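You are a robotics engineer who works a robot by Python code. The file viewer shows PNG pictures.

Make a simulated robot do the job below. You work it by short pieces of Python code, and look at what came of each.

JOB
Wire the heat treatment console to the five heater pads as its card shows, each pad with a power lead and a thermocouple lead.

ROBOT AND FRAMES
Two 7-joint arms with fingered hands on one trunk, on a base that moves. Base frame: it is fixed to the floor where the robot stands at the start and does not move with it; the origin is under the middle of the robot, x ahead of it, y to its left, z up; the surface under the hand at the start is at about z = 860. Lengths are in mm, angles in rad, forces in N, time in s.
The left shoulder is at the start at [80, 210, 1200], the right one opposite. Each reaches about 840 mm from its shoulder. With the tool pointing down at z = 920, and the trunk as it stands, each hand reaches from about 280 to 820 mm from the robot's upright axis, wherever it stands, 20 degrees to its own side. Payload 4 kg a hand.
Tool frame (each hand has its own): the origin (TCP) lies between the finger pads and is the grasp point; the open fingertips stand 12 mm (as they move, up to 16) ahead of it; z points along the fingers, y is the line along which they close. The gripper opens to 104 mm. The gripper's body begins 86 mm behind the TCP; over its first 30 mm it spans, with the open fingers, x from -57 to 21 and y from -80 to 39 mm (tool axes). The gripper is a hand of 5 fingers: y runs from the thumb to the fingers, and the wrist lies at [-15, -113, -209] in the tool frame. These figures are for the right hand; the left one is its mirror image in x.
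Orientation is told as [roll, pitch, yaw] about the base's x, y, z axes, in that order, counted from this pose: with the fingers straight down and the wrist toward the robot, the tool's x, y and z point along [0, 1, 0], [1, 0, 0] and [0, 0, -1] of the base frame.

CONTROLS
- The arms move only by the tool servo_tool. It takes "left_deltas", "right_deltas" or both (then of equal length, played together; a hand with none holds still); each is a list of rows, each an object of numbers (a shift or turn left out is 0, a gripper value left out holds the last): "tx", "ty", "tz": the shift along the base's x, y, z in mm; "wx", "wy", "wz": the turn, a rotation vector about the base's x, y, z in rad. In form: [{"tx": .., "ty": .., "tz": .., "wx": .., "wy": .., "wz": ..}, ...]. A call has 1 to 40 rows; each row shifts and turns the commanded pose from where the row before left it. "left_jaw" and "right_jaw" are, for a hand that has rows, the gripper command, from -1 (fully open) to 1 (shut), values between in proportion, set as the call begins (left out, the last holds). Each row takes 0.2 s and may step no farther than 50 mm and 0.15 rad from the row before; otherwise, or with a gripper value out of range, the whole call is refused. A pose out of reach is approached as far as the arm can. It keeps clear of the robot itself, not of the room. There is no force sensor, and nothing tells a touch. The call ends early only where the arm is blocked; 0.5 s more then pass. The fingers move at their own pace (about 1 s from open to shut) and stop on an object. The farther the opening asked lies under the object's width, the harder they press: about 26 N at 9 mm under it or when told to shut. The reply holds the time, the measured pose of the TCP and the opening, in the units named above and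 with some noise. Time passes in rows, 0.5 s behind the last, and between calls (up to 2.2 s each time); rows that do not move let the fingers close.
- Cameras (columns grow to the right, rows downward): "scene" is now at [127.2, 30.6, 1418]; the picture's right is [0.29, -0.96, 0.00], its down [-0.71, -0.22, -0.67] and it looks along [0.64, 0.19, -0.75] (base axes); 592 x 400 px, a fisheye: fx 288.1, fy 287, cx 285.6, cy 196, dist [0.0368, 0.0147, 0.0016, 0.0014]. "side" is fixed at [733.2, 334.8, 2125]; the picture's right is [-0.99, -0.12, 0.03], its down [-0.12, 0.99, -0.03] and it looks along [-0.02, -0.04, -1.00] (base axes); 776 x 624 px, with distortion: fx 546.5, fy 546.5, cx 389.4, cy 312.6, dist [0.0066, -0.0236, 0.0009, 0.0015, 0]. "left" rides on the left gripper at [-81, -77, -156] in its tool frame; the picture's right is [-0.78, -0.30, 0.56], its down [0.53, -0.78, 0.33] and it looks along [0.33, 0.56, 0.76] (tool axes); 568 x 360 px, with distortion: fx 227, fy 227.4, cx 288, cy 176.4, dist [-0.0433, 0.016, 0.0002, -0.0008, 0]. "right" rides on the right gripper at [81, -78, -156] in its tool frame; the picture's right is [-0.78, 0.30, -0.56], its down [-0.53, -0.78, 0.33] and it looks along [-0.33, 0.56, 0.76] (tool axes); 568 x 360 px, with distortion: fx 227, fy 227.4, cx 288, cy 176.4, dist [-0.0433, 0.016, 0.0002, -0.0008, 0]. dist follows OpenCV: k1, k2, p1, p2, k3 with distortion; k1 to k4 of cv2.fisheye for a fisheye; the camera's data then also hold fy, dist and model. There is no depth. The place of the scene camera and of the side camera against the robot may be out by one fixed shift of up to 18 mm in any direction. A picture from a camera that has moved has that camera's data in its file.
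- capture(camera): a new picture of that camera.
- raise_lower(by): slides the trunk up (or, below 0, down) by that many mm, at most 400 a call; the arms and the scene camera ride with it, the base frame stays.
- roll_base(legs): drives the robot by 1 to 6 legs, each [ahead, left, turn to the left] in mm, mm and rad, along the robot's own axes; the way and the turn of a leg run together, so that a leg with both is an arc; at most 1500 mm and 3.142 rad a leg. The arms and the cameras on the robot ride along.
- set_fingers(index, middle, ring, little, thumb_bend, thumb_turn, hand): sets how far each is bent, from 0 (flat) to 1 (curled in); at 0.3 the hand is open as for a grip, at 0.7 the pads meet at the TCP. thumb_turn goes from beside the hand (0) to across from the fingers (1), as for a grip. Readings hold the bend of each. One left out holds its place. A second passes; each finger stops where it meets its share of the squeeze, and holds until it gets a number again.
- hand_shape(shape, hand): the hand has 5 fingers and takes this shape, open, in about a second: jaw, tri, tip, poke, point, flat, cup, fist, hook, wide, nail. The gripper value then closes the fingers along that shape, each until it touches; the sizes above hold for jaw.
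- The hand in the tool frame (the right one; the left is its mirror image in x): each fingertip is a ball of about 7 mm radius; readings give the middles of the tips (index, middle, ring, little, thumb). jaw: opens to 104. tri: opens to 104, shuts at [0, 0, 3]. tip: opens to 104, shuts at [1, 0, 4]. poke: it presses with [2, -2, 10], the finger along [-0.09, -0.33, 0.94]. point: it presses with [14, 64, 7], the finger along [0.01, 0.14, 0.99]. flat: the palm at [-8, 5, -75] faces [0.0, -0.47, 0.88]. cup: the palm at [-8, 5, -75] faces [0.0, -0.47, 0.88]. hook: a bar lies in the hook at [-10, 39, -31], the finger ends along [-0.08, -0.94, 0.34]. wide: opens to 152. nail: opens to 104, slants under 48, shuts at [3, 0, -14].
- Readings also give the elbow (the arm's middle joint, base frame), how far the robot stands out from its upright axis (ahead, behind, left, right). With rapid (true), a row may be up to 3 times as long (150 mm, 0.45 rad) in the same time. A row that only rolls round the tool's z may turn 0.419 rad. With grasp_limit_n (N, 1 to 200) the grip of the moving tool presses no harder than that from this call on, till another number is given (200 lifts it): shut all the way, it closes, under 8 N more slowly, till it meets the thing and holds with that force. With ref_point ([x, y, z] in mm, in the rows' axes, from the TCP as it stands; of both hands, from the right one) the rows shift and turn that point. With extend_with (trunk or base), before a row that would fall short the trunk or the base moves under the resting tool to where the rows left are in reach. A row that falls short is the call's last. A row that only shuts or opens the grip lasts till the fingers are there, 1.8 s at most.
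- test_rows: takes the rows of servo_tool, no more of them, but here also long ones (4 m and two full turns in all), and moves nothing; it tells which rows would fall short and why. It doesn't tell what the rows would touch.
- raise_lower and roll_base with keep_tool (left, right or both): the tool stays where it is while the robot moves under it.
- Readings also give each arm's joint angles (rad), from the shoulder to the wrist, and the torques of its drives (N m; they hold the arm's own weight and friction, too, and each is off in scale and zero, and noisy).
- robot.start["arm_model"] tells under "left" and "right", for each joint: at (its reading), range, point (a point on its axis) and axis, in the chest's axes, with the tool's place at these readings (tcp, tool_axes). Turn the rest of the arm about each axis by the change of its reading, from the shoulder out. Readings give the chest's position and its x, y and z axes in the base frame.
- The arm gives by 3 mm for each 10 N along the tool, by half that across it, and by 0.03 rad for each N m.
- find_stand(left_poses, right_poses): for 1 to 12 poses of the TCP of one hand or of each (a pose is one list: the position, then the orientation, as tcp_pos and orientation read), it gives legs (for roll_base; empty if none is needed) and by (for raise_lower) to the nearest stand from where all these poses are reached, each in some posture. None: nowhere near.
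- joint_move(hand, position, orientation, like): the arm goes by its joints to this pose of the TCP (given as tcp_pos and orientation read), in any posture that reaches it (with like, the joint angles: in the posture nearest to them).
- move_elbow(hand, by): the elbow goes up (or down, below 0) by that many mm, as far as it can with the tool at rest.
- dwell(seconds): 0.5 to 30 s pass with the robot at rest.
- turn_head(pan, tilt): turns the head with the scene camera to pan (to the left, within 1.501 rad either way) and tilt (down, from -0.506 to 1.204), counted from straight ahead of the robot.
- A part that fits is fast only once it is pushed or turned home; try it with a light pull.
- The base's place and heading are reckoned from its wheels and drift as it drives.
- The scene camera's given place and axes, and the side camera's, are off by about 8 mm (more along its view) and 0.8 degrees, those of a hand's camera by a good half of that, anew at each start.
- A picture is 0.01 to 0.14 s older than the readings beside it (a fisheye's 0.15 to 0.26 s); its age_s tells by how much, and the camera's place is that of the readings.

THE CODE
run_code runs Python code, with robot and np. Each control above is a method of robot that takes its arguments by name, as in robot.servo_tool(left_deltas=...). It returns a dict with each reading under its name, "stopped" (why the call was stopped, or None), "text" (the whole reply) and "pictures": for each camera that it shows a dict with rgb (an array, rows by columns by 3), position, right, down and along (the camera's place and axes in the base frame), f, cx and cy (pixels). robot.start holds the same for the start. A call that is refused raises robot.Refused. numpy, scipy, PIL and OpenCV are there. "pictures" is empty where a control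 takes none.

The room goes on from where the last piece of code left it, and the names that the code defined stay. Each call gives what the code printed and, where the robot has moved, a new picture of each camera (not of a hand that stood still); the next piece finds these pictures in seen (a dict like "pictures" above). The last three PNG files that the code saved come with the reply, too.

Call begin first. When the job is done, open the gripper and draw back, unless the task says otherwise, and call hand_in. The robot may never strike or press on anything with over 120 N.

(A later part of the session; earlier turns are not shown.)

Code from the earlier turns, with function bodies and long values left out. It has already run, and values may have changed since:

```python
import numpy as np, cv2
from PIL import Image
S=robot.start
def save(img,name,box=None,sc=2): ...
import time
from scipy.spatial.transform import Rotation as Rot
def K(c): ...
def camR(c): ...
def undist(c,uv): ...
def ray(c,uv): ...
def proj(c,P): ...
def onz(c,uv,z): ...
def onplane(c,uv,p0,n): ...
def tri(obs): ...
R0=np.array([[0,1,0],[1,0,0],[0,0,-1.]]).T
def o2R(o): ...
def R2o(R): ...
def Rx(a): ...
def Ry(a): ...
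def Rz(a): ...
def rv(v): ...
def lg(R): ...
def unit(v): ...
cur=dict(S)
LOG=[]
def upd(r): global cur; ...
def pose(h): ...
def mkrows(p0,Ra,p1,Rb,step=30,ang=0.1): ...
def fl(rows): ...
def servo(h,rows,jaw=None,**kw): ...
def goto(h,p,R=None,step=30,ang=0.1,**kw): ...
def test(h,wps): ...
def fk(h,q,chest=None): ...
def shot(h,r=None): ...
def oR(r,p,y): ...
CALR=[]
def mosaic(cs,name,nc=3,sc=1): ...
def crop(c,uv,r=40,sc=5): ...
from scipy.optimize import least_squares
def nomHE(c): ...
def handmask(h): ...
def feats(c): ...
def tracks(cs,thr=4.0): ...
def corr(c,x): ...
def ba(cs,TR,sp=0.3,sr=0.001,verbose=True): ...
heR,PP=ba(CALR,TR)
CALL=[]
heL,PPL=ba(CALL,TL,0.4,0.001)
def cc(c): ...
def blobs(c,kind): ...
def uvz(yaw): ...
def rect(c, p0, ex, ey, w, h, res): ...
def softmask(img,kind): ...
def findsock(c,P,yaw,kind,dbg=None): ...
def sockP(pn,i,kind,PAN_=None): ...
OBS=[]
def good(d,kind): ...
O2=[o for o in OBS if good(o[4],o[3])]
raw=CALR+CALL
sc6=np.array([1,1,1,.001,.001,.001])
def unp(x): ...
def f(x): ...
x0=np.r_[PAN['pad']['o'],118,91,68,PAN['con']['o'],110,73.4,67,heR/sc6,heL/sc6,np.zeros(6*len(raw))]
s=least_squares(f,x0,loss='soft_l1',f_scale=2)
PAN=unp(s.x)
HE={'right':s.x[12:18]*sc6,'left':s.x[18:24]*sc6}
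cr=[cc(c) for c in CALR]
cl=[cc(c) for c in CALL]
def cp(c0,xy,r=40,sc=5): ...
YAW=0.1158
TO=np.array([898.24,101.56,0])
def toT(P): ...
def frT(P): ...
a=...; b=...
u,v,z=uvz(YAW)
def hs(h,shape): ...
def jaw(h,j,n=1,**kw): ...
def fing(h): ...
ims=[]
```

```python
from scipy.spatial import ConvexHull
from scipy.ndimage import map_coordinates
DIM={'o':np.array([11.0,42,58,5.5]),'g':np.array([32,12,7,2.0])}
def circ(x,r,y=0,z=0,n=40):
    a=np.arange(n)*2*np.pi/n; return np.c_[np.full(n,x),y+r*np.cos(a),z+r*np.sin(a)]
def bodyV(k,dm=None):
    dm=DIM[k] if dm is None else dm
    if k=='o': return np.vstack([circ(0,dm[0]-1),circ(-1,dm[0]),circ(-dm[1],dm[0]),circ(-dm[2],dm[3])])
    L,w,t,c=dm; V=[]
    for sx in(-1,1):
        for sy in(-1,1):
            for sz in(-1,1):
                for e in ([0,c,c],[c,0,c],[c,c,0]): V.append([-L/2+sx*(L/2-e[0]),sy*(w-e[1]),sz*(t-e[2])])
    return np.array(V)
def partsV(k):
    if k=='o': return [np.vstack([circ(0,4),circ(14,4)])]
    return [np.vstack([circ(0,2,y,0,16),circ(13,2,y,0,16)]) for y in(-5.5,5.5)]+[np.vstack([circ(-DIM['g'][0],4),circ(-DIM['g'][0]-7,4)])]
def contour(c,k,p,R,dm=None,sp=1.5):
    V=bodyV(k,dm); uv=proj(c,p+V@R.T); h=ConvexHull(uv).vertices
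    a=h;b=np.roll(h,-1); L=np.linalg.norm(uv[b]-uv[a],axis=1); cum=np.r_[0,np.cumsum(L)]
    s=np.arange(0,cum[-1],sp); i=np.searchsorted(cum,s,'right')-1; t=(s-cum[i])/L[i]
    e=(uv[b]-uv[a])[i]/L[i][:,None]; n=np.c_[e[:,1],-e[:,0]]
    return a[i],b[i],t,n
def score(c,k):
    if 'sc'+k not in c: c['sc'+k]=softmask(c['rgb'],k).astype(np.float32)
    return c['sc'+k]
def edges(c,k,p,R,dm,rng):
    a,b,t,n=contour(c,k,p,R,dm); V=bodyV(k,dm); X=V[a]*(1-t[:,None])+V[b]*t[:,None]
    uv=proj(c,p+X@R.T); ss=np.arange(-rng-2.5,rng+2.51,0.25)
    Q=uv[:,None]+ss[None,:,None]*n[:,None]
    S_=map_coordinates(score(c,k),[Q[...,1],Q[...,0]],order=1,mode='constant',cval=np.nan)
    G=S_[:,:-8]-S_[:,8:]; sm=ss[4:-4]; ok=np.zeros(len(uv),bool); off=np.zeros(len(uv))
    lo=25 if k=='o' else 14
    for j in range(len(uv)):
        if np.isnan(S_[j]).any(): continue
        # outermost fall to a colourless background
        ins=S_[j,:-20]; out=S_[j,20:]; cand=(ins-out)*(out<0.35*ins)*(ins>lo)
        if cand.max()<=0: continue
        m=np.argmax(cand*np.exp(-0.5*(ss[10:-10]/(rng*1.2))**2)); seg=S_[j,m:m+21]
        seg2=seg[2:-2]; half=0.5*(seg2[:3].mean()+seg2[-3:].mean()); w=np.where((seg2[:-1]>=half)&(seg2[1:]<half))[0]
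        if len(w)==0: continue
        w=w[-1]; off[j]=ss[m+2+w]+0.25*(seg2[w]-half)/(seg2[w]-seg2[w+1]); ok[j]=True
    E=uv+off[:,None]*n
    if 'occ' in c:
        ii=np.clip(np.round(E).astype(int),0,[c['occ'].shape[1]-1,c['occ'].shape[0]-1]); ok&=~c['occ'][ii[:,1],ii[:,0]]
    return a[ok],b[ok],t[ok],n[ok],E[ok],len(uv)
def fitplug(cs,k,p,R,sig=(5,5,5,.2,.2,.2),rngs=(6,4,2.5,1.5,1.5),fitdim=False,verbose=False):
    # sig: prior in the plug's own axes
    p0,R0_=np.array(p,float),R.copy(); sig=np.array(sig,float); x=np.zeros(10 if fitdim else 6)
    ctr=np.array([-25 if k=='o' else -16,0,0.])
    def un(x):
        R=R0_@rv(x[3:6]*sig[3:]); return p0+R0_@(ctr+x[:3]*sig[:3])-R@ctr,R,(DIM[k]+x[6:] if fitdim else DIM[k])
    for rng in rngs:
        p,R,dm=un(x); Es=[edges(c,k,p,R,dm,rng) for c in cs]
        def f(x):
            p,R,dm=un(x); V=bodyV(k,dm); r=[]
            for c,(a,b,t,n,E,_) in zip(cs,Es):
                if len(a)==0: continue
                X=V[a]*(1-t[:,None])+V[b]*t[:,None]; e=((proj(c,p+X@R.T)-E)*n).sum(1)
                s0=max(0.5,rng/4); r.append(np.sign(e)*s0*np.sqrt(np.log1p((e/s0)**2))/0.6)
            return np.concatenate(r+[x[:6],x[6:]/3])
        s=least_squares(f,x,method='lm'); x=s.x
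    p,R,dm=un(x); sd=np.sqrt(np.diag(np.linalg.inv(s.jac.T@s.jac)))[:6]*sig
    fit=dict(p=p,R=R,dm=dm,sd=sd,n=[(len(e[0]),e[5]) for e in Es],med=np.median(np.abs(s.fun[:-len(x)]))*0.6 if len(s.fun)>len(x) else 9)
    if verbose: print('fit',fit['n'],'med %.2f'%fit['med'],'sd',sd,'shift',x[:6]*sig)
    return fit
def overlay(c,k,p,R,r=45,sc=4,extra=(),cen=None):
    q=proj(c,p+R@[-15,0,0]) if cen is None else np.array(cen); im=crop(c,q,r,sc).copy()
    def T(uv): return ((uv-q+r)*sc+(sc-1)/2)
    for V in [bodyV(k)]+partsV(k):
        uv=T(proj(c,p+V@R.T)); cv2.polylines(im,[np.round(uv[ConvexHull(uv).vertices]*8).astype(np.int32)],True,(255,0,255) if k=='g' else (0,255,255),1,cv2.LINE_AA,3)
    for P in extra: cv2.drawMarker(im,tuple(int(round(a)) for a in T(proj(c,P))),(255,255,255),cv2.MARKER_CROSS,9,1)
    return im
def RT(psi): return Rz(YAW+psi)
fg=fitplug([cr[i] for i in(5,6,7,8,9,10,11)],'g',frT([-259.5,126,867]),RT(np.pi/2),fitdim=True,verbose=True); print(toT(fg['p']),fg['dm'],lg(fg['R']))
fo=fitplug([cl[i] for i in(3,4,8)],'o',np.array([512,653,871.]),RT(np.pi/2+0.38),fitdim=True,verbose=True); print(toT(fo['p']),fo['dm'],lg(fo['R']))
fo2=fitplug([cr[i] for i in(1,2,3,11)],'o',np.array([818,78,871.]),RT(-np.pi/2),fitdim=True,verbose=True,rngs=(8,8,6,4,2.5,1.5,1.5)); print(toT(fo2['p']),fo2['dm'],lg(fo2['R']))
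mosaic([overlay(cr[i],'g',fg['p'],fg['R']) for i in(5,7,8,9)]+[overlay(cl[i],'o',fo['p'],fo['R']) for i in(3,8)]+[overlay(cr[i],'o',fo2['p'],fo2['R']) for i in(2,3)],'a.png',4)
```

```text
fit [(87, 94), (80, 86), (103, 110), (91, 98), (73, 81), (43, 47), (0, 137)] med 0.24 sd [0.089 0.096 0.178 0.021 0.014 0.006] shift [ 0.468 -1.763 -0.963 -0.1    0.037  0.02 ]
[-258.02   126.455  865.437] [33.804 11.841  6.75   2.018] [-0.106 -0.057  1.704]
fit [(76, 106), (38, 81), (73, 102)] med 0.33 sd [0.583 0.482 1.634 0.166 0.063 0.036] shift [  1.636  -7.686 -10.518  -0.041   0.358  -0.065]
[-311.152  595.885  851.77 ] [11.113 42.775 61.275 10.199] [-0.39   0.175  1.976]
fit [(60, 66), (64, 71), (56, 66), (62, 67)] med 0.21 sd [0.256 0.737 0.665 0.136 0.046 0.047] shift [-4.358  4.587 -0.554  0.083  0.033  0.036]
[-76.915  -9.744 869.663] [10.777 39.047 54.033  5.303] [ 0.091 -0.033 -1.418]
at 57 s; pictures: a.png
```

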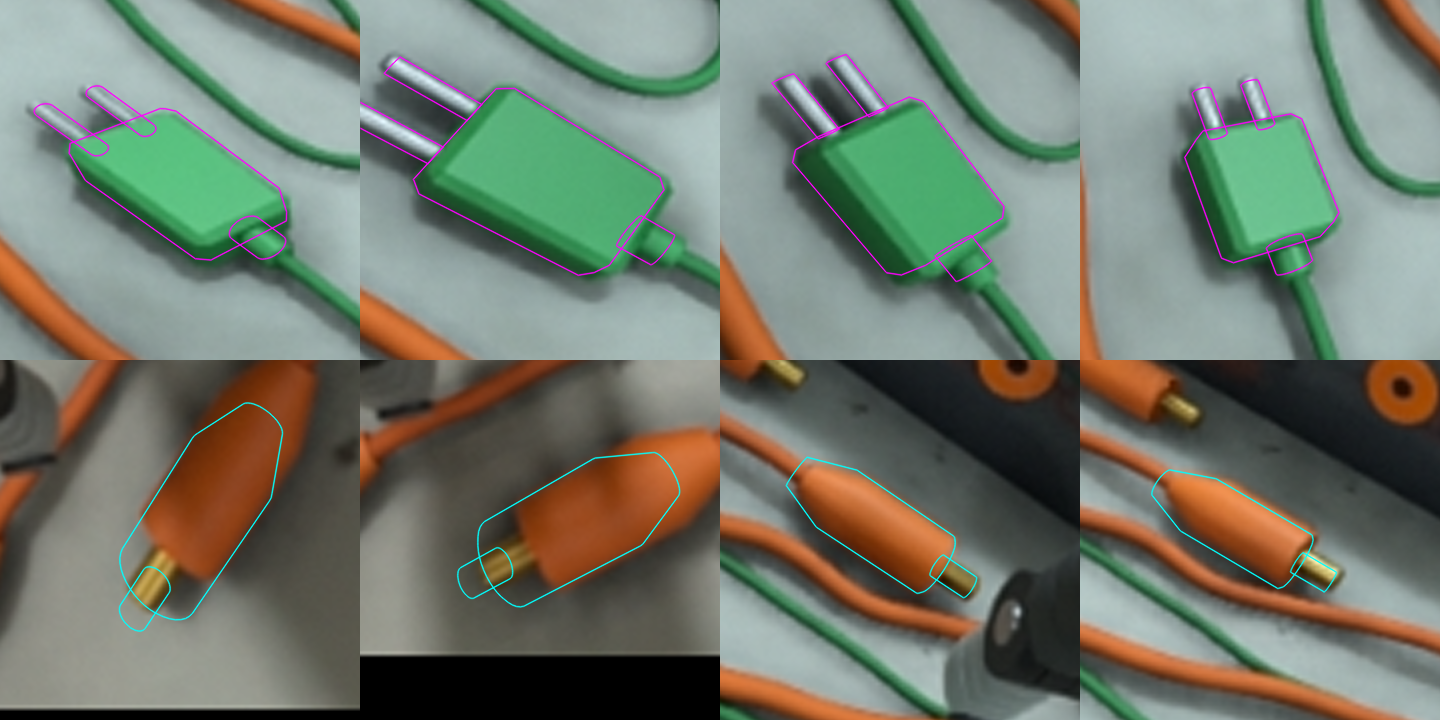

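```python
def score(c,k):
    if 'sc'+k not in c:
        f=c['rgb'].astype(np.float32)
        c['sc'+k]=(f[...,0]-f[...,1]*1.15)*1.3 if k=='o' else f[...,1]-0.5*(f[...,0]+f[...,2])
    return c['sc'+k]
cr=[cc(c) for c in CALR]; cl=[cc(c) for c in CALL]
SG=(5,5,1.5,.01,.01,.2)
fg=fitplug([cr[i] for i in(5,6,7,8,9,10)],'g',frT([-259.5,126,867]),RT(np.pi/2),SG,fitdim=True,verbose=True); print(toT(fg['p']),fg['dm'],lg(fg['R']))
fg2=fitplug([cr[i] for i in(4,5,6,7)],'g',np.array([535,0,867.]),RT(-np.pi/2),SG,fitdim=True,verbose=True,rngs=(10,8,6,4,2.5,1.5,1.5)); print(toT(fg2['p']),fg2['dm'],lg(fg2['R']))
fo=fitplug([cl[i] for i in(3,4,8)],'o',np.array([515,645,871.]),RT(np.pi/2+0.38),SG,fitdim=True,verbose=True,rngs=(8,8,6,4,2.5,1.5,1.5)); print(toT(fo['p']),fo['dm'],lg(fo['R']))
fo2=fitplug([cr[i] for i in(1,2,3,11)],'o',np.array([822,83,871.]),RT(-np.pi/2),SG,fitdim=True,verbose=True,rngs=(8,8,6,4,2.5,1.5,1.5)); print(toT(fo2['p']),fo2['dm'],lg(fo2['R']))
mosaic([overlay(cr[i],'g',fg['p'],fg['R']) for i in(7,8)]+[overlay(cr[i],'g',fg2['p'],fg2['R']) for i in(4,5)]+[overlay(cl[i],'o',fo['p'],fo['R']) for i in(3,8)]+[overlay(cr[i],'o',fo2['p'],fo2['R']) for i in(2,3)],'a.png',4)
```

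```text
fit [(87, 94), (79, 85), (103, 110), (90, 97), (73, 81), (43, 47)] med 0.28 sd [0.071 0.092 0.175 0.009 0.008 0.005] shift [ 0.18  -1.882 -1.06  -0.006 -0.005  0.04 ]
[-258.262  126.167  866.013] [33.377 11.718  6.903  1.811] [-0.001 -0.009  1.727]
fit [(90, 99), (101, 110), (72, 79), (61, 75)] med 0.20 sd [0.098 0.044 0.155 0.009 0.007 0.004] shift [ 2.422  5.769  2.506  0.004 -0.015 -0.026]
[-367.186  -61.325  869.748] [34.215 12.578  3.502  2.473] [-0.008 -0.016 -1.481]
fit [(97, 102), (36, 84), (91, 96)] med 0.31 sd [0.254 0.185 0.65  0.01  0.01  0.005] shift [-5.619 -7.656 -5.281  0.     0.002  0.029]
[-309.366  581.421  865.661] [11.122 39.055 56.228  5.411] [-0.002  0.002  2.096]
fit [(64, 67), (69, 72), (63, 67), (65, 68)] med 0.23 sd [0.18  0.535 0.481 0.01  0.01  0.013] shift [ 0.005 -0.997  0.235 -0.     0.002  0.008]
[-78.682  -9.631 871.19 ] [10.966 39.086 54.859  5.126] [ 0.001  0.002 -1.447]
at 57 s; pictures: a.png
```

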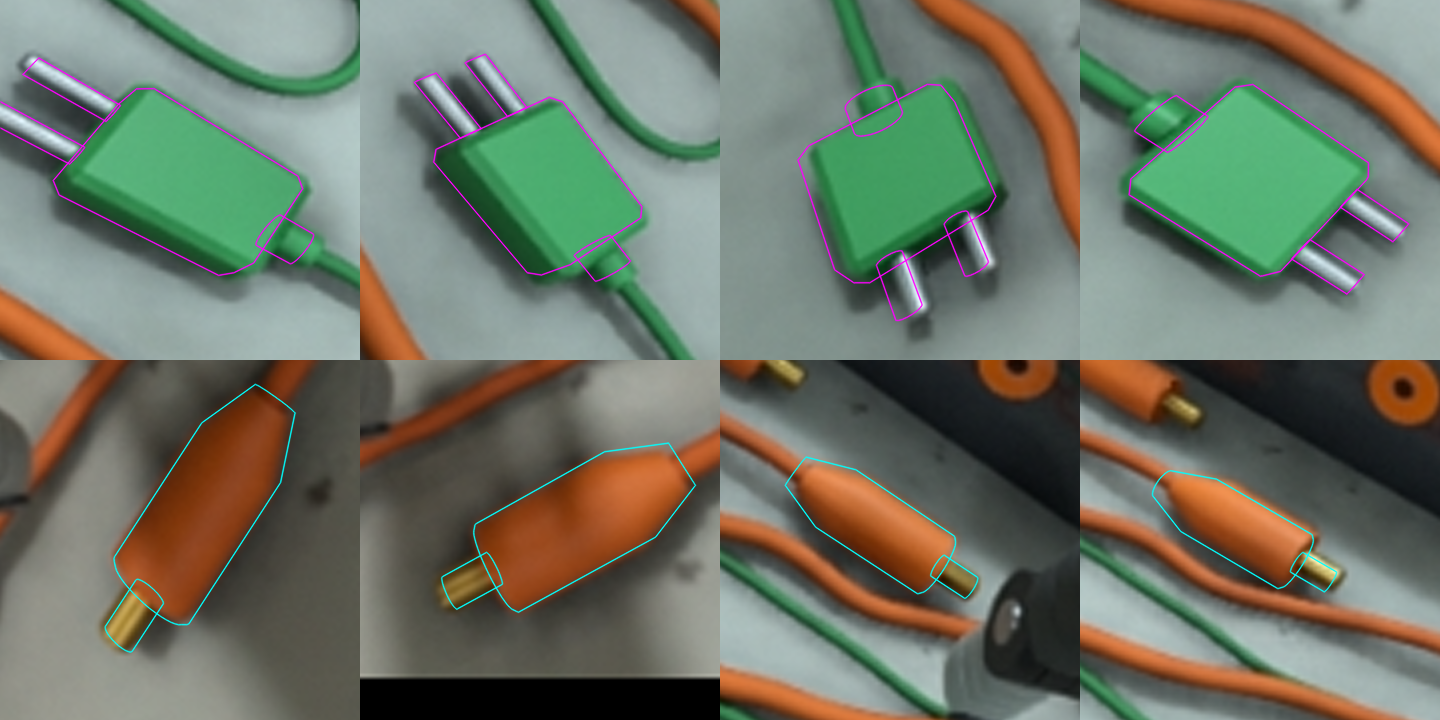

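```python
DIM={'o':np.array([11.0,39,55,5.2]),'g':np.array([33.5,11.9,6.7,1.9])}
s0=S['pictures']['side']; s1=seen['side']
d=np.abs(s0['rgb'].astype(int)-s1['rgb'].astype(int)).sum(2).clip(0,255).astype(np.uint8)
save(d,'a.png',(280,40,540,570),2)
for nm,F,k,idx,cs in(('g2b',fg,'g',(5,6,7,8,9,10),cr),('g3a',fg2,'g',(4,5,6,7),cr),('o4a',fo,'o',(3,4,8),cl),('o3a',fo2,'o',(0,1,2,3,11),cr)):
    for i in idx:
        p=F['p'].copy(); p[2]=866.8 if k=='g' else 871
        g=fitplug([cs[i]],k,p,Rz(lg(F['R'])[2]),(5,5,.01,.001,.001,.2)); print(nm,i,toT(g['p']),lg(g['R'])[2]-YAW,g['med'])
```

```text
g2b 5 [-258.785  125.457  866.799] 1.5982652166202207 0.18404976073318557
g2b 6 [-258.8    126.723  866.8  ] 1.6010767439938411 0.09913693655598678
g2b 7 [-258.047  126.319  866.801] 1.6135522997787617 0.07464683094183867
g2b 8 [-259.018  125.533  866.8  ] 1.6094185885525933 0.15617984765155127
g2b 9 [-258.699  126.363  866.8  ] 1.6032073148260118 0.09540867649912697
g2b 10 [-257.42   125.009  866.8  ] 1.5940998152190955 0.1926387920188863
g3a 4 [-366.365  -58.132  866.801] -1.6176079966373085 0.3180210634768511
g3a 5 [-367.701  -61.222  866.801] -1.5949504181125107 0.25048520838737337
g3a 6 [-367.719  -61.138  866.8  ] -1.596706143156717 0.3891950883432554
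g3a 7 [-367.216  -61.086  866.799] -1.6000230610966555 0.2582246119984351
o4a 3 [-309.279  579.313  870.999] 1.974204243567476 0.10172349540743553
o4a 4 [-310.628  576.966  871.   ] 1.9533166604682288 0.09779767010772472
o4a 8 [-310.554  580.17   871.   ] 1.9719931421300727 0.050894382072232354
o3a 0 [-78.505  -9.634 871.   ] -1.563324992916645 0.05788822962645377
o3a 1 [-78.718  -9.674 871.   ] -1.5614066876339954 0.04826542302632067
o3a 2 [-78.223  -9.66  871.   ] -1.5663081164199486 0.06974591236764538
o3a 3 [-75.101  -9.703 871.   ] -1.5539843689934043 0.0917370722594716
o3a 11 [-79.876 -10.644 871.   ] -1.54761941068616 0.11039040389698483
at 57 s; pictures: a.png
```

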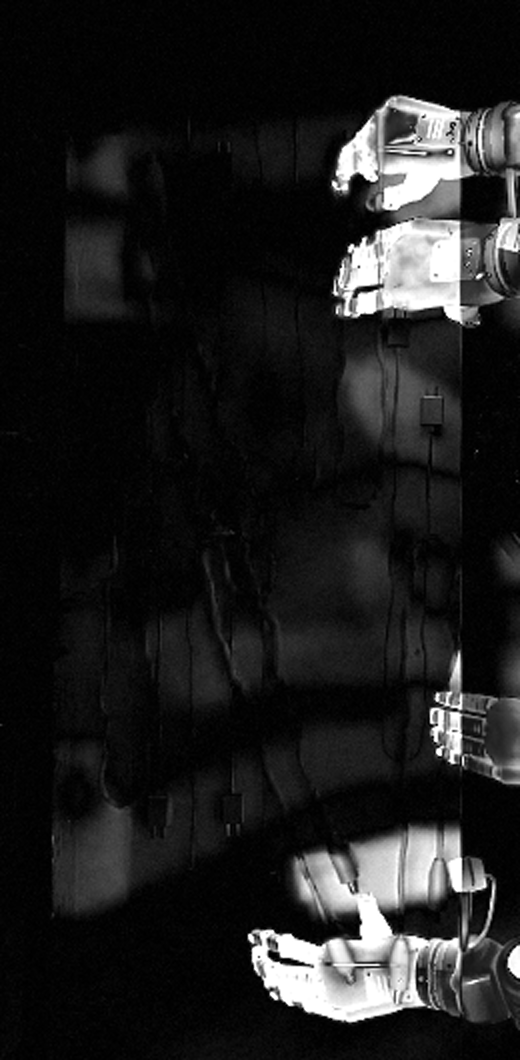

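```python
A=[];B=[]
t=time.time()
for i in range(10):
    r=upd(robot.dwell(seconds=0.5)); c=robot.capture(camera='right')['pictures']['right']; c2=robot.capture(camera='right')['pictures']['right']
    A.append(np.r_[r['right_tcp_pos'],np.array(r['right_orientation'])*1000]); B.append(np.r_[c['position'],c2['position'],lg(camR(c)@camR(seen['right']).T)*1000])
    if i==0: print(r['pictures'].keys(), r['clock'])
print(time.time()-t,r['clock'])
print(np.array(A)); print(np.array(B)); print(np.std(A,0),np.std(B,0))
```

```text
dict_keys([]) 57.4
28.872620344161987 61.9
[[ 621.2  -82.6 1018.5  200.  -296.  -199. ]
 [ 621.2  -82.6 1018.5  200.  -296.  -199. ]
 [ 621.2  -82.6 1018.5  200.  -296.  -199. ]
 [ 621.2  -82.6 1018.5  200.  -296.  -199. ]
 [ 621.2  -82.6 1018.5  200.  -296.  -199. ]
 [ 621.2  -82.6 1018.5  200.  -296.  -199. ]
 [ 621.2  -82.6 1018.5  200.  -296.  -199. ]
 [ 621.2  -82.6 1018.5  200.  -296.  -199. ]
 [ 621.2  -82.6 1018.5  200.  -296.  -199. ]
 [ 621.2  -82.6 1018.5  200.  -296.  -199. ]]
[[ 509.      -9.    1157.5    509.      -9.    1157.5      0.016   -0.035   -0.   ]
 [ 509.      -9.    1157.5    509.      -9.    1157.5      0.016   -0.035   -0.   ]
 [ 509.      -9.    1157.5    509.      -9.    1157.5      0.048   -0.058   -0.079]
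 [ 509.      -9.    1157.5    509.      -9.    1157.5      0.032   -0.023   -0.079]
 [ 509.      -9.    1157.5    509.      -9.    1157.5      0.016   -0.035   -0.   ]
 [ 509.      -9.    1157.5    509.      -9.    1157.5      0.016   -0.035   -0.   ]
 [ 509.      -9.    1157.5    509.      -9.    1157.5      0.048   -0.058   -0.079]
 [ 509.      -9.    1157.5    509.      -9.    1157.5      0.048   -0.035   -0.035]
 [ 509.      -9.    1157.5    509.      -9.    1157.5      0.       0.       0.   ]
 [ 509.      -9.    1157.5    509.      -9.    1157.5      0.032    0.      -0.035]]
[0. 0. 0. 0. 0. 0.] [0.    0.    0.    0.    0.    0.    0.016 0.019 0.034]
at 62 s; pictures: scene, side
```

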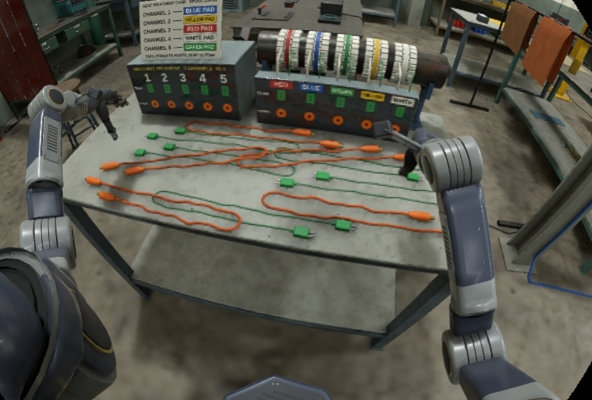

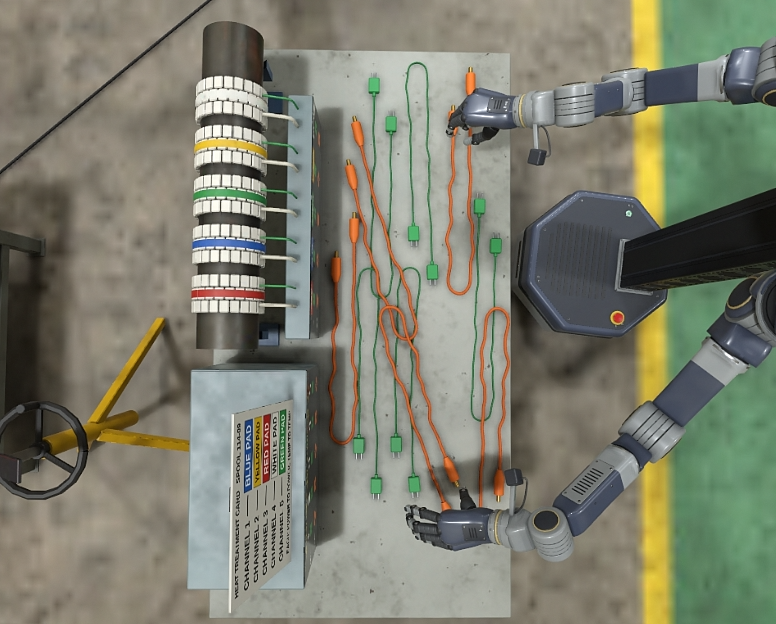

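```python
ZP={'o':871.0,'g':866.7}
def tablefit(cs,k,p,psi,rngs=(6,4,2.5,1.5,1.5),s=6):
    p=np.array(p,float);p[2]=ZP[k]
    g=fitplug(cs,k,p,Rz(psi),(s,s,.01,.001,.001,.2),rngs=rngs); g['psi']=np.arctan2(g['R'][1,0],g['R'][0,0]); return g
init=dict(o1a=((470,83),-90),o1b=((453,121),-90),o2a=((357,132),-76),o2b=((351,175),-76),o3a=((354,227),-90),o3b=((336,267),-90),o4a=((451,470),113),o4b=((449,515),113),o5a=((499,483),90),o5b=((480,523),90),g1a=((374,85),-90),g1b=((391,124),-90),g2a=((413,234),90),g2b=((432,272),90),g3a=((479,206),-90),g3b=((496,245),-90),g4a=((359,445),90),g4b=((376,485),90),g5a=((396,444),90),g5b=((414,484),90))
sd=dict(S['pictures']['side']); PL={}; pairs=[]
for n,(uv,a) in init.items():
    k=n[0]; psi=YAW+np.radians(a); P=onz(sd,uv,ZP[k])+Rz(psi)@[25 if k=='o' else 17,0,0]
    g=tablefit([sd],k,P,psi,(3,2,1.5,1.5)); PL[n]=g
    mid=np.array([-25 if k=='o' else -17,0,0]); hs_=[]
    for c in cr+cl:
        P=g['p']+[9,-8,0]; q=proj(c,P+g['R']@mid)
        if np.linalg.norm(P-c['position'])<330 and (P-c['position'])@c['along']>80 and 35<q[0]<533 and 35<q[1]<325 and cv2.erode(handmask(c['hand']),np.ones((25,25),np.uint8))[int(q[1]),int(q[0])]:
            h=tablefit([c],k,P,g['psi'],(9,8,6,4,2.5,1.5,1.5),10)
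            if h['med']<0.25 and h['n'][0][0]>0.85*h['n'][0][1]: hs_.append(h['p']+h['R']@mid)
    if hs_:
        m=np.median(hs_,0); pairs.append((m,proj(sd,g['p']+g['R']@mid))); print(n,len(hs_),(m-g['p']-g['R']@mid).round(1),np.std(hs_,0).round(1))
```

```text
o4a 2 [ 9.  -9.2 -0. ] [0.7 0.3 0. ]
g2a 7 [ 9.7 -3.5 -0. ] [0.9 0.5 0. ]
g2b 4 [10.  -4.1  0. ] [0.4 0.4 0. ]
g5a 2 [ 8.  -8.9 -0. ] [0.7 1.1 0. ]
at 62 s; pictures: none, as the robot has not moved
```

```python
pairs=[]
for n,g in PL.items():
    k=n[0]; mid=np.array([-25 if k=='o' else -17,0,0]); hs_=[]
    for c in cr+cl:
        P=g['p']+[9,-3-g['p'][1]/100,0]; q=proj(c,P+g['R']@mid)
        if np.linalg.norm(P-c['position'])<480 and (P-c['position'])@c['along']>80 and 25<q[0]<543 and 25<q[1]<335 and cv2.erode(handmask(c['hand']),np.ones((9,9),np.uint8))[int(q[1]),int(q[0])]:
            h=tablefit([c],k,P,g['psi'],(4,2.5,1.5,1.5),10)
            if h['med']<0.25 and h['n'][0][0]>0.8*h['n'][0][1]: hs_.append(h['p']+h['R']@mid)
    if hs_:
        m=np.median(hs_,0); pairs.append((m,proj(sd,g['p']+g['R']@mid))); print(n,len(hs_),(m-g['p']-g['R']@mid).round(1),np.std(hs_,0).round(1))
cor=[(frT([0,258,1030]),(280+118/4,280+234/4)),(frT([0,-225,1030]),(280+129/4,40+223/4)),(frT([0,321.5,1070]),(280+107/4,280+362/4))]
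for P,q in cor: print(proj(sd,P),q)
def f(x):
    c=corr(sd,x*sc6); return np.r_[np.ravel([(proj(c,P)-q)/0.5 for P,q in pairs]),np.ravel([(proj(c,P)-np.array(q)+0.4)/1.0 for P,q in cor]),x/15]
s=least_squares(f,np.zeros(6),loss='soft_l1'); print(s.x,s.fun.round(1))
HE['side']=s.x*sc6
sd=corr(S['pictures']['side'],HE['side'])
for n,g in PL.items():
    k=n[0]; g=tablefit([sd],k,g['p']+[9,-3-g['p'][1]/100,0],g['psi'],(3,2,1.5,1.5)); PL[n]=g; print(n,toT(g['p']).round(1),round(np.degrees(g['psi']-YAW)))
for uv in [(510,53),(510,617),(210,617)]: print(toT(onz(sd,uv,860)))
u,v,z=uvz(YAW)
def topview(c,zz=865,res=1.0):
    im=rect(c,frT([-220,250,zz]),-v,-u,1400,560,res)[0].copy()
    for vv in range(-400,1000,100):
        x=int((950-vv)/res); cv2.line(im,(x,0),(x,8),(255,255,255),1); cv2.putText(im,str(vv),(x-14,22),0,0.4,(255,255,0),1)
    for uu in range(-400,1,100):
        y=int((60-uu)/res); cv2.line(im,(0,y),(8,y),(255,255,255),1); cv2.putText(im,str(uu),(10,y+4),0,0.4,(255,255,0),1)
    return im
im=topview(sd)
for n,g in PL.items():
    t=toT(g['p']); cv2.putText(im,n,(int(950-t[1])-10,int(60-t[0])-14),0,0.45,(0,0,160),1)
Image.fromarray(im).save('a.png')
```

```text
o1a 1 [11.9 -1.1 -0. ] [0. 0. 0.]
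o1b 2 [11.4 -1.4 -0. ] [0. 0. 0.]
o2a 3 [ 9.5 -0.9 -0. ] [1.9 0.5 0. ]
o2b 6 [ 9.  -1.9  0. ] [1.2 0.6 0. ]
o3a 10 [ 8.3 -2.3 -0. ] [1.5 0.6 0. ]
o3b 9 [ 7.5 -2.8 -0. ] [1.  0.7 0. ]
o4a 2 [ 9.  -9.2 -0. ] [0.7 0.3 0. ]
o4b 2 [  7.9 -11.8  -0. ] [0.  1.7 0. ]
g2a 10 [ 9.7 -3.4 -0. ] [1.  0.6 0. ]
g2b 8 [10.  -4.1 -0. ] [0.8 0.7 0. ]
g3a 1 [10.8 -4.1  0. ] [0. 0. 0.]
g4a 3 [ 5.2 -9.6 -0. ] [1.  0.9 0. ]
g4b 2 [ 7.3 -9.  -0. ] [0.3 0.3 0. ]
g5a 4 [ 7.1 -9.2 -0. ] [0.9 0.9 0. ]
g5b 2 [ 6.9 -9.8 -0. ] [0.9 0.9 0. ]
[306.739 333.808] (309.5, 338.5)
[308.264  95.196] (312.25, 95.75)
[303.928 367.077] (306.75, 370.5)
[-4.985 -1.3   12.811  3.857 -2.046 -5.216] [ 0.3 -0.1  0.1  0.1 -0.2  0.  -0.3 -0.2 -0.2  0.5 -0.3  0.7 -0.5  0.6  0.2 -0.5 -0.2  0.1 -0.3  0.3  0.5 -0.5  1.  -1.  -1.   0.4  0.2 -0.4  0.4  0.2  0.2
 -1.7  0.3  0.  -0.   0.  -0.3 -0.1  0.9  0.3 -0.1 -0.3]
o1a [-344.7 -351.   871. ] -90
o1b [-304.6 -261.1  871. ] -90
o2a [ -79.8 -232.4  871. ] -76
o2b [ -66.8 -131.8  871. ] -77
o3a [-78.4 -10.3 871. ] -90
o3b [-39.   79.7 871. ] -90
o4a [-310.3  579.1  871. ] 113
o4b [-306.   678.5  871. ] 113
o5a [-409.   611.3  871. ] 88
o5b [-365.1  699.3  871. ] 87
g1a [-121.8 -339.3  866.7] -91
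g1b [-161.5 -250.   866.7] -90
g2a [-215.3   37.3  866.7] 91
g2b [-259.   126.   866.7] 91
g3a [-367.1  -60.4  866.7] -92
g3b [-404.7   30.4  866.7] -92
g4a [-93.1 520.5 866.7] 91
g4b [-132.7  610.   866.7] 90
g5a [-178.   517.4  866.7] 91
g5b [-220.3  606.8  866.7] 95
[-440.569 -407.89   860.   ]
[-437.662  889.175  860.   ]
[235.733 886.628 860.   ]
at 62 s; pictures: a.png
```

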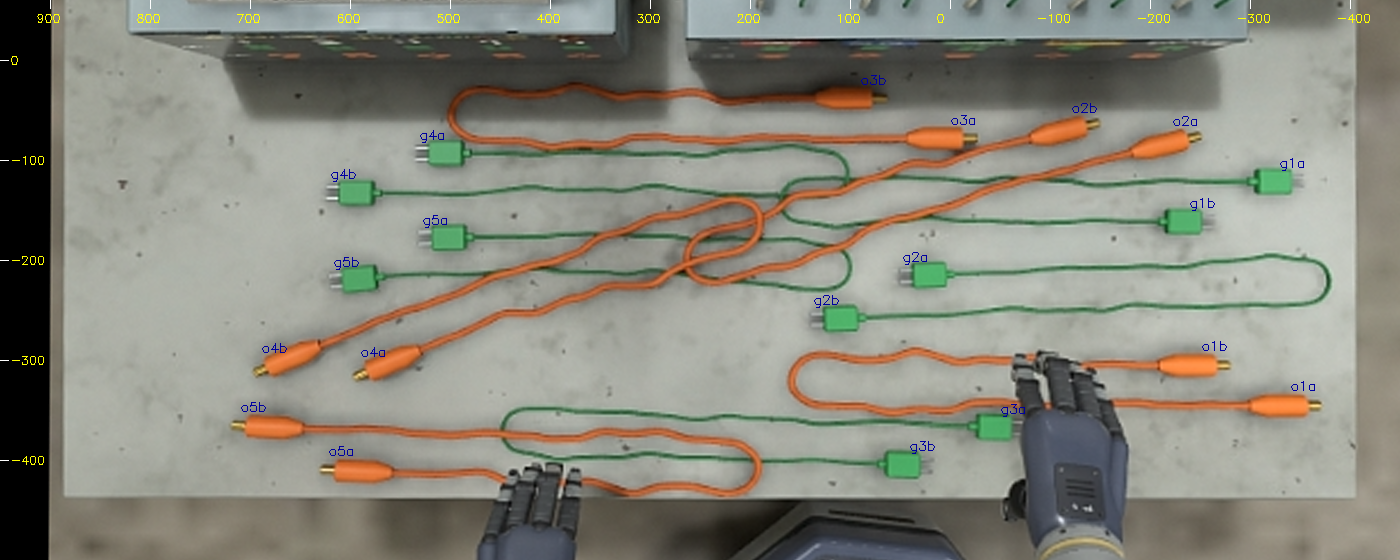

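```python
REG=dict(o=TO.copy(),yaw=YAW)
def b2T(p,R=None):
    Q=Rz(REG['yaw']); q=(np.array(p,float)-REG['o'])@Q
    return q if R is None else (q,Q.T@R)
def T2b(p,R=None):
    Q=Rz(REG['yaw']); q=np.array(p,float)@Q.T+REG['o']
    return q if R is None else (q,Q@R)
def setcam(c,p,R):
    d=dict(c); d['position']=np.array(p,float); d['right'],d['down'],d['along']=R.T; return d
def camT(c): return setcam(c,*b2T(c['position'],camR(c)))
SDT=camT({k:v for k,v in sd.items() if not k.startswith('sc')})
def side():
    d=dict(SDT); d['rgb']=robot.capture(camera='side')['pictures']['side']['rgb']; return d
# camera in tool frame
CT={}
for h in('left','right'):
    L=[c for c in LOG if c['hand']==h][:12]; t=np.mean([nomHE(c)[0] for c in L],0); Rr=Rot.from_matrix([nomHE(c)[1] for c in L]).mean().as_matrix()
    print(h,t,np.std([nomHE(c)[0] for c in L],0))
    CT[h]=(t+Rr@HE[h][:3],Rr@rv(HE[h][3:]))
def poseT(h): return b2T(*pose(h))
def look(h):
    c=robot.capture(camera=h)['pictures'][h]; c=dict(c); c['hand']=h
    c=camT(cc(c)); p,R=poseT(h); c['tcp'],c['R']=p,R
    # average with the pose from the TCP reading
    p2=p+R@CT[h][0]; R2=R@CT[h][1]; R1=camR(c)
    return setcam(c,(c['position']+p2)/2,R1@rv(lg(R1.T@R2)/2))
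def toolof(c):
    h=c['hand']; R=camR(c)@CT[h][1].T; return c['position']-R@CT[h][0],R
def camintool(c): return setcam(c,*CT[c['hand']])
def go(h,p,R=None,step=30,ang=0.1,**kw):
    if R is None: R=poseT(h)[1]
    return goto(h,*T2b(p,R),step,ang,**kw)
def path(h,wps,step=30,ang=0.1,**kw):
    p0,Ra=pose(h); rows=[]
    for p,R in wps:
        p,R=T2b(p,R); rows+=mkrows(p0,Ra,p,R,step,ang); p0,Ra=p,R
    r=servo(h,rows,**kw); p1,R1=pose(h)
    if np.linalg.norm(p1-p0)>4 or np.linalg.norm(lg(R1@Ra.T))>0.025: print('path err',h,p1-p0,lg(R1@Ra.T))
    return r
def testT(h,wps): return test(h,[T2b(p,R) for p,R in wps]).split('\n')[0]
def rel(h,d=(0,0,0),w=(0,0,0),n=1,**kw):
    Q=Rz(REG['yaw']); d=Q@np.array(d,float)/n; w=Q@np.array(w,float)/n
    return servo(h,[dict(tx=d[0],ty=d[1],tz=d[2],wx=w[0],wy=w[1],wz=w[2])]*n,**kw)
SV={'red':180.,'blue':90.,'green':0.,'yellow':-90.,'white':-180.,1:650.5,2:578.5,3:506.5,4:434.5,5:362.5}
SZ={'o':909.7,'g':974.7}
def sock(n,k): return np.array([0,SV[n],SZ[k]])
def sockedges():
    out=[]
    for n in SV:
        a=np.arange(32)*2*np.pi/32; N=np.c_[0*a,np.cos(a),np.sin(a)]
        out.append((n,'o',sock(n,'o')+16.15*N,N))
        P=[];N=[]
        for s_ in(-1,1):
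            for t in np.linspace(-14,14,9): P.append([0,12.1*s_,t]);N.append([0,s_,0])
            for t in np.linspace(-9,9,7): P.append([0,t,17.1*s_]);N.append([0,0,s_])
        out.append((n,'g',sock(n,'g')+np.array(P),np.array(N,float)))
    return out
SE=sockedges()
def findedge(c,k,uv,n,rng):
    ss=np.arange(-rng-2.5,rng+2.51,0.25); Q=uv[:,None]+ss[None,:,None]*n[:,None]
    S_=map_coordinates(score(c,k),[Q[...,1],Q[...,0]],order=1,mode='constant',cval=np.nan)
    ok=np.zeros(len(uv),bool); off=np.zeros(len(uv)); lo=25 if k=='o' else 14
    for j in range(len(uv)):
        if np.isnan(S_[j]).any(): continue
        ins=S_[j,:-20]; out=S_[j,20:]; cand=(ins-out)*(out<0.35*ins)*(ins>lo)
        if cand.max()<=0: continue
        m=np.argmax(cand*np.exp(-0.5*(ss[10:-10]/(rng*1.2))**2)); seg2=S_[j,m+2:m+19]
        half=0.5*(seg2[:3].mean()+seg2[-3:].mean()); w=np.where((seg2[:-1]>=half)&(seg2[1:]<half))[0]
        if len(w)==0: continue
        w=w[-1]; off[j]=ss[m+2+w]+0.25*(seg2[w]-half)/(seg2[w]-seg2[w+1]); ok[j]=True
    return ok,uv+off[:,None]*n
def panelfit(c,st=2.0,sr=0.002,syaw=None,rngs=(4,2.5,1.5,1.5),verbose=False,maxd=520):
    p0,Rc=c['position'],camR(c); sig=np.array([st,st,min(st,2.0),sr,sr,syaw or sr]); x=np.zeros(6)
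    def un(x): return setcam(c,p0+x[:3]*sig[:3],rv(x[3:]*sig[3:])@Rc)
    score(c,'o');score(c,'g')
    for rng in rngs:
        d=un(x); PP_=[];NN=[];EE=[];used=[]
        for n,k,P,N in SE:
            X=(P[0]-d['position'])@camR(d)
            if X[2]<40 or np.linalg.norm(X)>maxd or np.hypot(X[0],X[1])>1.7*X[2]: continue
            uv=proj(d,P); tg=proj(d,P+np.cross([1,0,0],N)*0.5)-uv; nn=np.c_[tg[:,1],-tg[:,0]]; nn/=np.linalg.norm(nn,axis=1)[:,None]
            nn*=np.sign(((proj(d,P+N*0.5)-uv)*nn).sum(1))[:,None]
            ok,E=findedge(d,k,uv,nn,rng)
            if ok.sum()>=12: PP_.append(P[ok]);NN.append(nn[ok]);EE.append(E[ok]);used.append(str(n)+k)
        if not PP_: print('panelfit: nothing'); return c
        P=np.vstack(PP_);nn=np.vstack(NN);E=np.vstack(EE); s0=max(0.35,rng/5)
        def f(x):
            e=((proj(un(x),P)-E)*nn).sum(1); return np.r_[np.sign(e)*s0*np.sqrt(np.log1p((e/s0)**2))/0.4,x]
        s=least_squares(f,x,method='lm'); x=s.x
    d=un(x); d['pf']=dict(shift=x*sig,used=used,med=np.median(np.abs(s.fun[:-6]))*0.4,n=len(P))
    if verbose: print('panel',(x*sig*[1,1,1,1000,1000,1000]).round(1),used,'med %.2f'%d['pf']['med'])
    return d
def register(h,verbose=True):
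    c=look(h); d=panelfit(c,8,0.002,0.01,(9,6,4,2.5,1.5,1.5),verbose,600)
    if 'pf' not in d or d['pf']['n']<60 or d['pf']['med']>0.3: print('register failed'); return d
    sh=d['pf']['shift']; pb=T2b(c['position']); REG['yaw']-=sh[5]
    REG['o']=pb-Rz(REG['yaw'])@(c['position']+[sh[0],sh[1],0]); REG['o'][2]=0
    return d
def baseT():
    x,y,a=cur['robot x, y, heading']; return b2T([x,y,0])[:2],a-REG['yaw']
def drive(u,v,a=0,**kw):
    p,b=baseT(); d=Rz(-b)[:2,:2]@(np.array([u,v])-p)
    legs=[]
    if abs(a-b)>0.03:
        legs.append([0,0,float(a-b)]); d=Rz(-a)[:2,:2]@(np.array([u,v])-p)
    legs.append([float(d[0]),float(d[1]),0]); r=upd(robot.roll_base(legs=legs,**kw)); print('base',baseT()); return r
for h in('left','right'): d=panelfit(look(h),verbose=True)
print(baseT())
path('left',[(np.array([-380,380,1060.]),R0)]); path('right',[(np.array([-380,-100,1060.]),R0)])
r=drive(-790,330); print(r['text'])
upd(robot.turn_head(pan=0.15,tilt=0.75))
```

```text
left [ -81.057  -77.701 -156.022] [1.04  0.784 1.029]
right [  81.31   -77.296 -155.89 ] [0.94  0.613 0.673]
panel [ 0.4 -0.3 -0.7 -0.5 -0.1  0.1] ['1o', '1g', '2o', '2g', '3o', '3g', '4o', '4g', '5o', '5g'] med 0.04
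panel [ 0.3  0.7 -0.5 -0.1 -0.4 -0.5] ['blueo', 'blueg', 'greeno', 'greeng', 'yellowo', 'yellowg', 'whiteo', 'whiteg'] med 0.04
(array([-904.525,    2.366]), -0.1158)
base (array([-792.746,  330.649]), -0.007800000000000001)
clock: 68.8
left_tcp_pos: [502.5, 828.7, 1059.0]
left_orientation: [0.0, 0.005, 0.223]
left_gripper_width: 103.6
left_shape: jaw
left_bend: [0.3, 0.3, 0.3, 0.3, 0.3, 0.97]
left_fingertips: [[-6.6, 58.1, 2.2], [11.4, 59.3, 4.4], [28.7, 60.6, -0.7], [41.8, 56.7, -18.4], [-0.3, -58.8, 2.1]]
left_joint angles: [1.183, 1.075, -0.688, 1.693, 0.892, -1.749, 0.077]
left_joint torques: [-0.57, 12.42, 3.57, 3.58, -0.08, 0.77, 0.08]
left_elbow: [189.7, 803.9, 1042.4]
right_tcp_pos: [608.0, 360.0, 1062.0]
right_orientation: [-0.004, -0.003, 0.225]
right_gripper_width: 23.2
right_shape: tip
right_bend: [0.61, 0.93, 0.95, 0.96, 0.61, 1.0]
right_fingertips: [[0.3, 18.2, 3.3], [-9.1, -3.8, -47.4], [-25.3, -7.2, -55.4], [-35.4, -8.7, -61.7], [-0.2, -20.3, 3.1]]
right_joint angles: [-0.007, 1.014, -0.522, 1.674, 0.255, -1.95, 0.506]
right_joint torques: [-0.28, 17.03, 1.59, 2.83, -0.6, 0.7, -0.1]
right_elbow: [420.2, 158.7, 1025.6]
trunk travel left (down, up): [-575.0, 265.0]
robot x, y, heading: [72.6, 338.4, 0.108]
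stands out: [577.0, 270.0, 521.0, 279.0]
chest position: [78.4, 344.6, 1199.6]
chest axes: [[0.994, 0.109, -0.0028], [-0.109, 0.994, -0.002], [0.0026, 0.0023, 1.0]]
head pan, tilt: [0.295, 0.84]
at 70 s; pictures: scene, right, left, side
```

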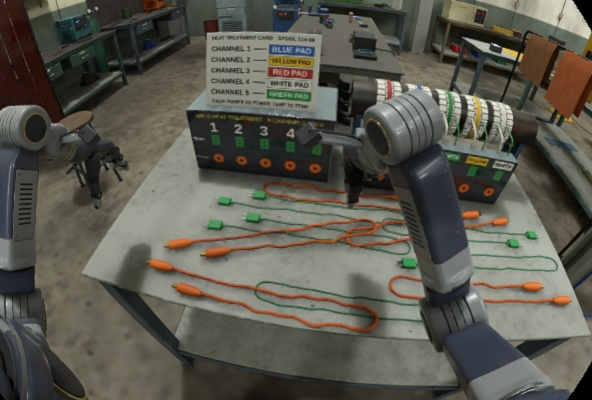

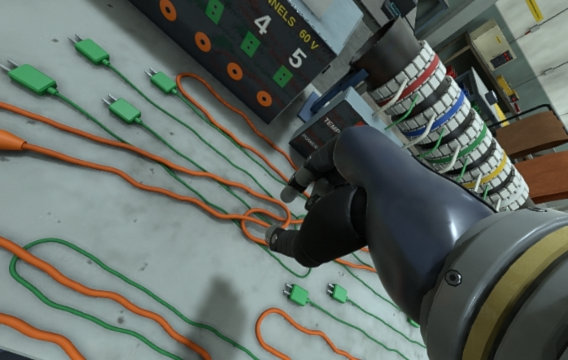

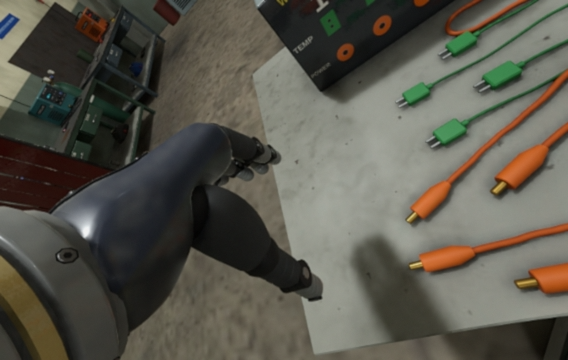

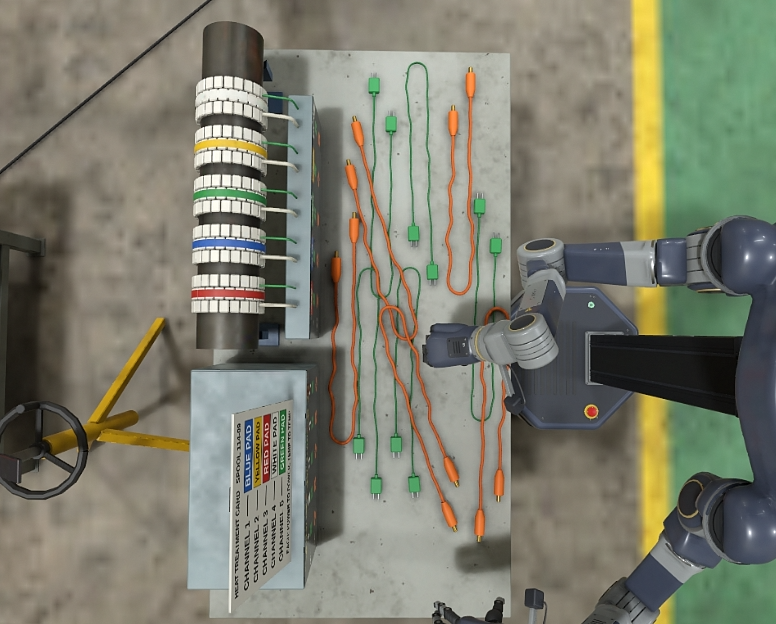

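```python
d=register('right'); print(REG,baseT()); d=panelfit(look('left'),verbose=True)
for n,g in PL.items():
    if 'T' not in g: g['T']=(toT(g['p']),g['psi']-YAW)
def Gm(h,b):
    s=-1 if h=='right' else 1
    ex=np.array([s*np.cos(b),0,np.sin(b)]); ez=np.array([s*np.sin(b),0,-np.cos(b)])
    return np.array([ex,np.cross(ez,ex),ez]).T
def grasp_pose(h,p,Rp,b,back,up):
    return np.array(p)+Rp@[-back,0,0]+[0,0,up],Rp@Gm(h,b).T
def arm(h):
    p,R,pts,ax=fk(h,cur[h+'_joint angles']); print(h,'q',cur[h+'_joint angles'],'elbow',b2T(cur[h+'_elbow']).round(),'wrist',b2T(pts[5]).round(),'tcp',poseT(h)[0].round(1))
p,psi=PL['o4a']['T']
gp,gR=grasp_pose('left',p,Rz(psi),np.radians(33),28,4.5)
ip,iR=grasp_pose('left',sock(3,'o'),np.eye(3),np.radians(33),28,4.5)
print(testT('left',[(gp+[0,0,120],gR),(gp,gR),(gp+[0,0,100],gR),(ip+[-80,0,30],iR),(ip,iR)]))
path('right',[(np.array([-420,80,1060.]),R0)])
hs('left','tri'); jaw('left',0.15); fing('left')
path('left',[(gp+[0,0,120],gR)]); arm('left')
path('left',[(gp+[0,0,45],gR)]); arm('left')
c=look('left'); g=tablefit([c],'o',p,psi); print(g['p'],np.degrees(g['psi']),g['n'],g['med'])
mosaic([overlay(c,'o',g['p'],g['R'],70,4)],'a.png',1)
```

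```text
panel [ 1.2 -1.9 -0.2 -0.3 -1.   3.2] ['2o', '3o', '3g', '4o', '4g', '5o', '5g'] med 0.07
{'o': array([895.813, 102.117,   0.   ]), 'yaw': np.float64(0.11262124135631638)} (array([-791.344,  327.291]), np.float64(-0.004621241356316377))
panel [-0.7 -0.5 -0.2  0.2  0.3 -0.5] ['1o', '1g', '2o'] med 0.05
every row is in reach
tri 44.1 [0.53, 0.53, 0.95, 0.96, 0.53, 1.0] [[-8.8, 28.5, 4.2], [9.2, 29.5, 4.6], [25.0, -7.4, -54.8], [36.7, -7.9, -61.6], [-0.2, -30.1, 3.4]]
left q [0.51, 1.543, -1.606, 1.716, 0.826, -2.025, 1.25] elbow [-454.  701. 1187.] wrist [-370.  413. 1181.] tcp [-301.   552.6  996.8]
left q [0.464, 1.553, -1.904, 1.656, 0.874, -1.785, 1.445] elbow [-447.  691. 1203.] wrist [-367.  415. 1105.] tcp [-297.1  555.1  921.4]
[-309.262  579.363  870.998] 112.78133132794412 [(86, 91)] 0.11736595744531363
at 80 s; pictures: scene, right, left, side, a.png
```

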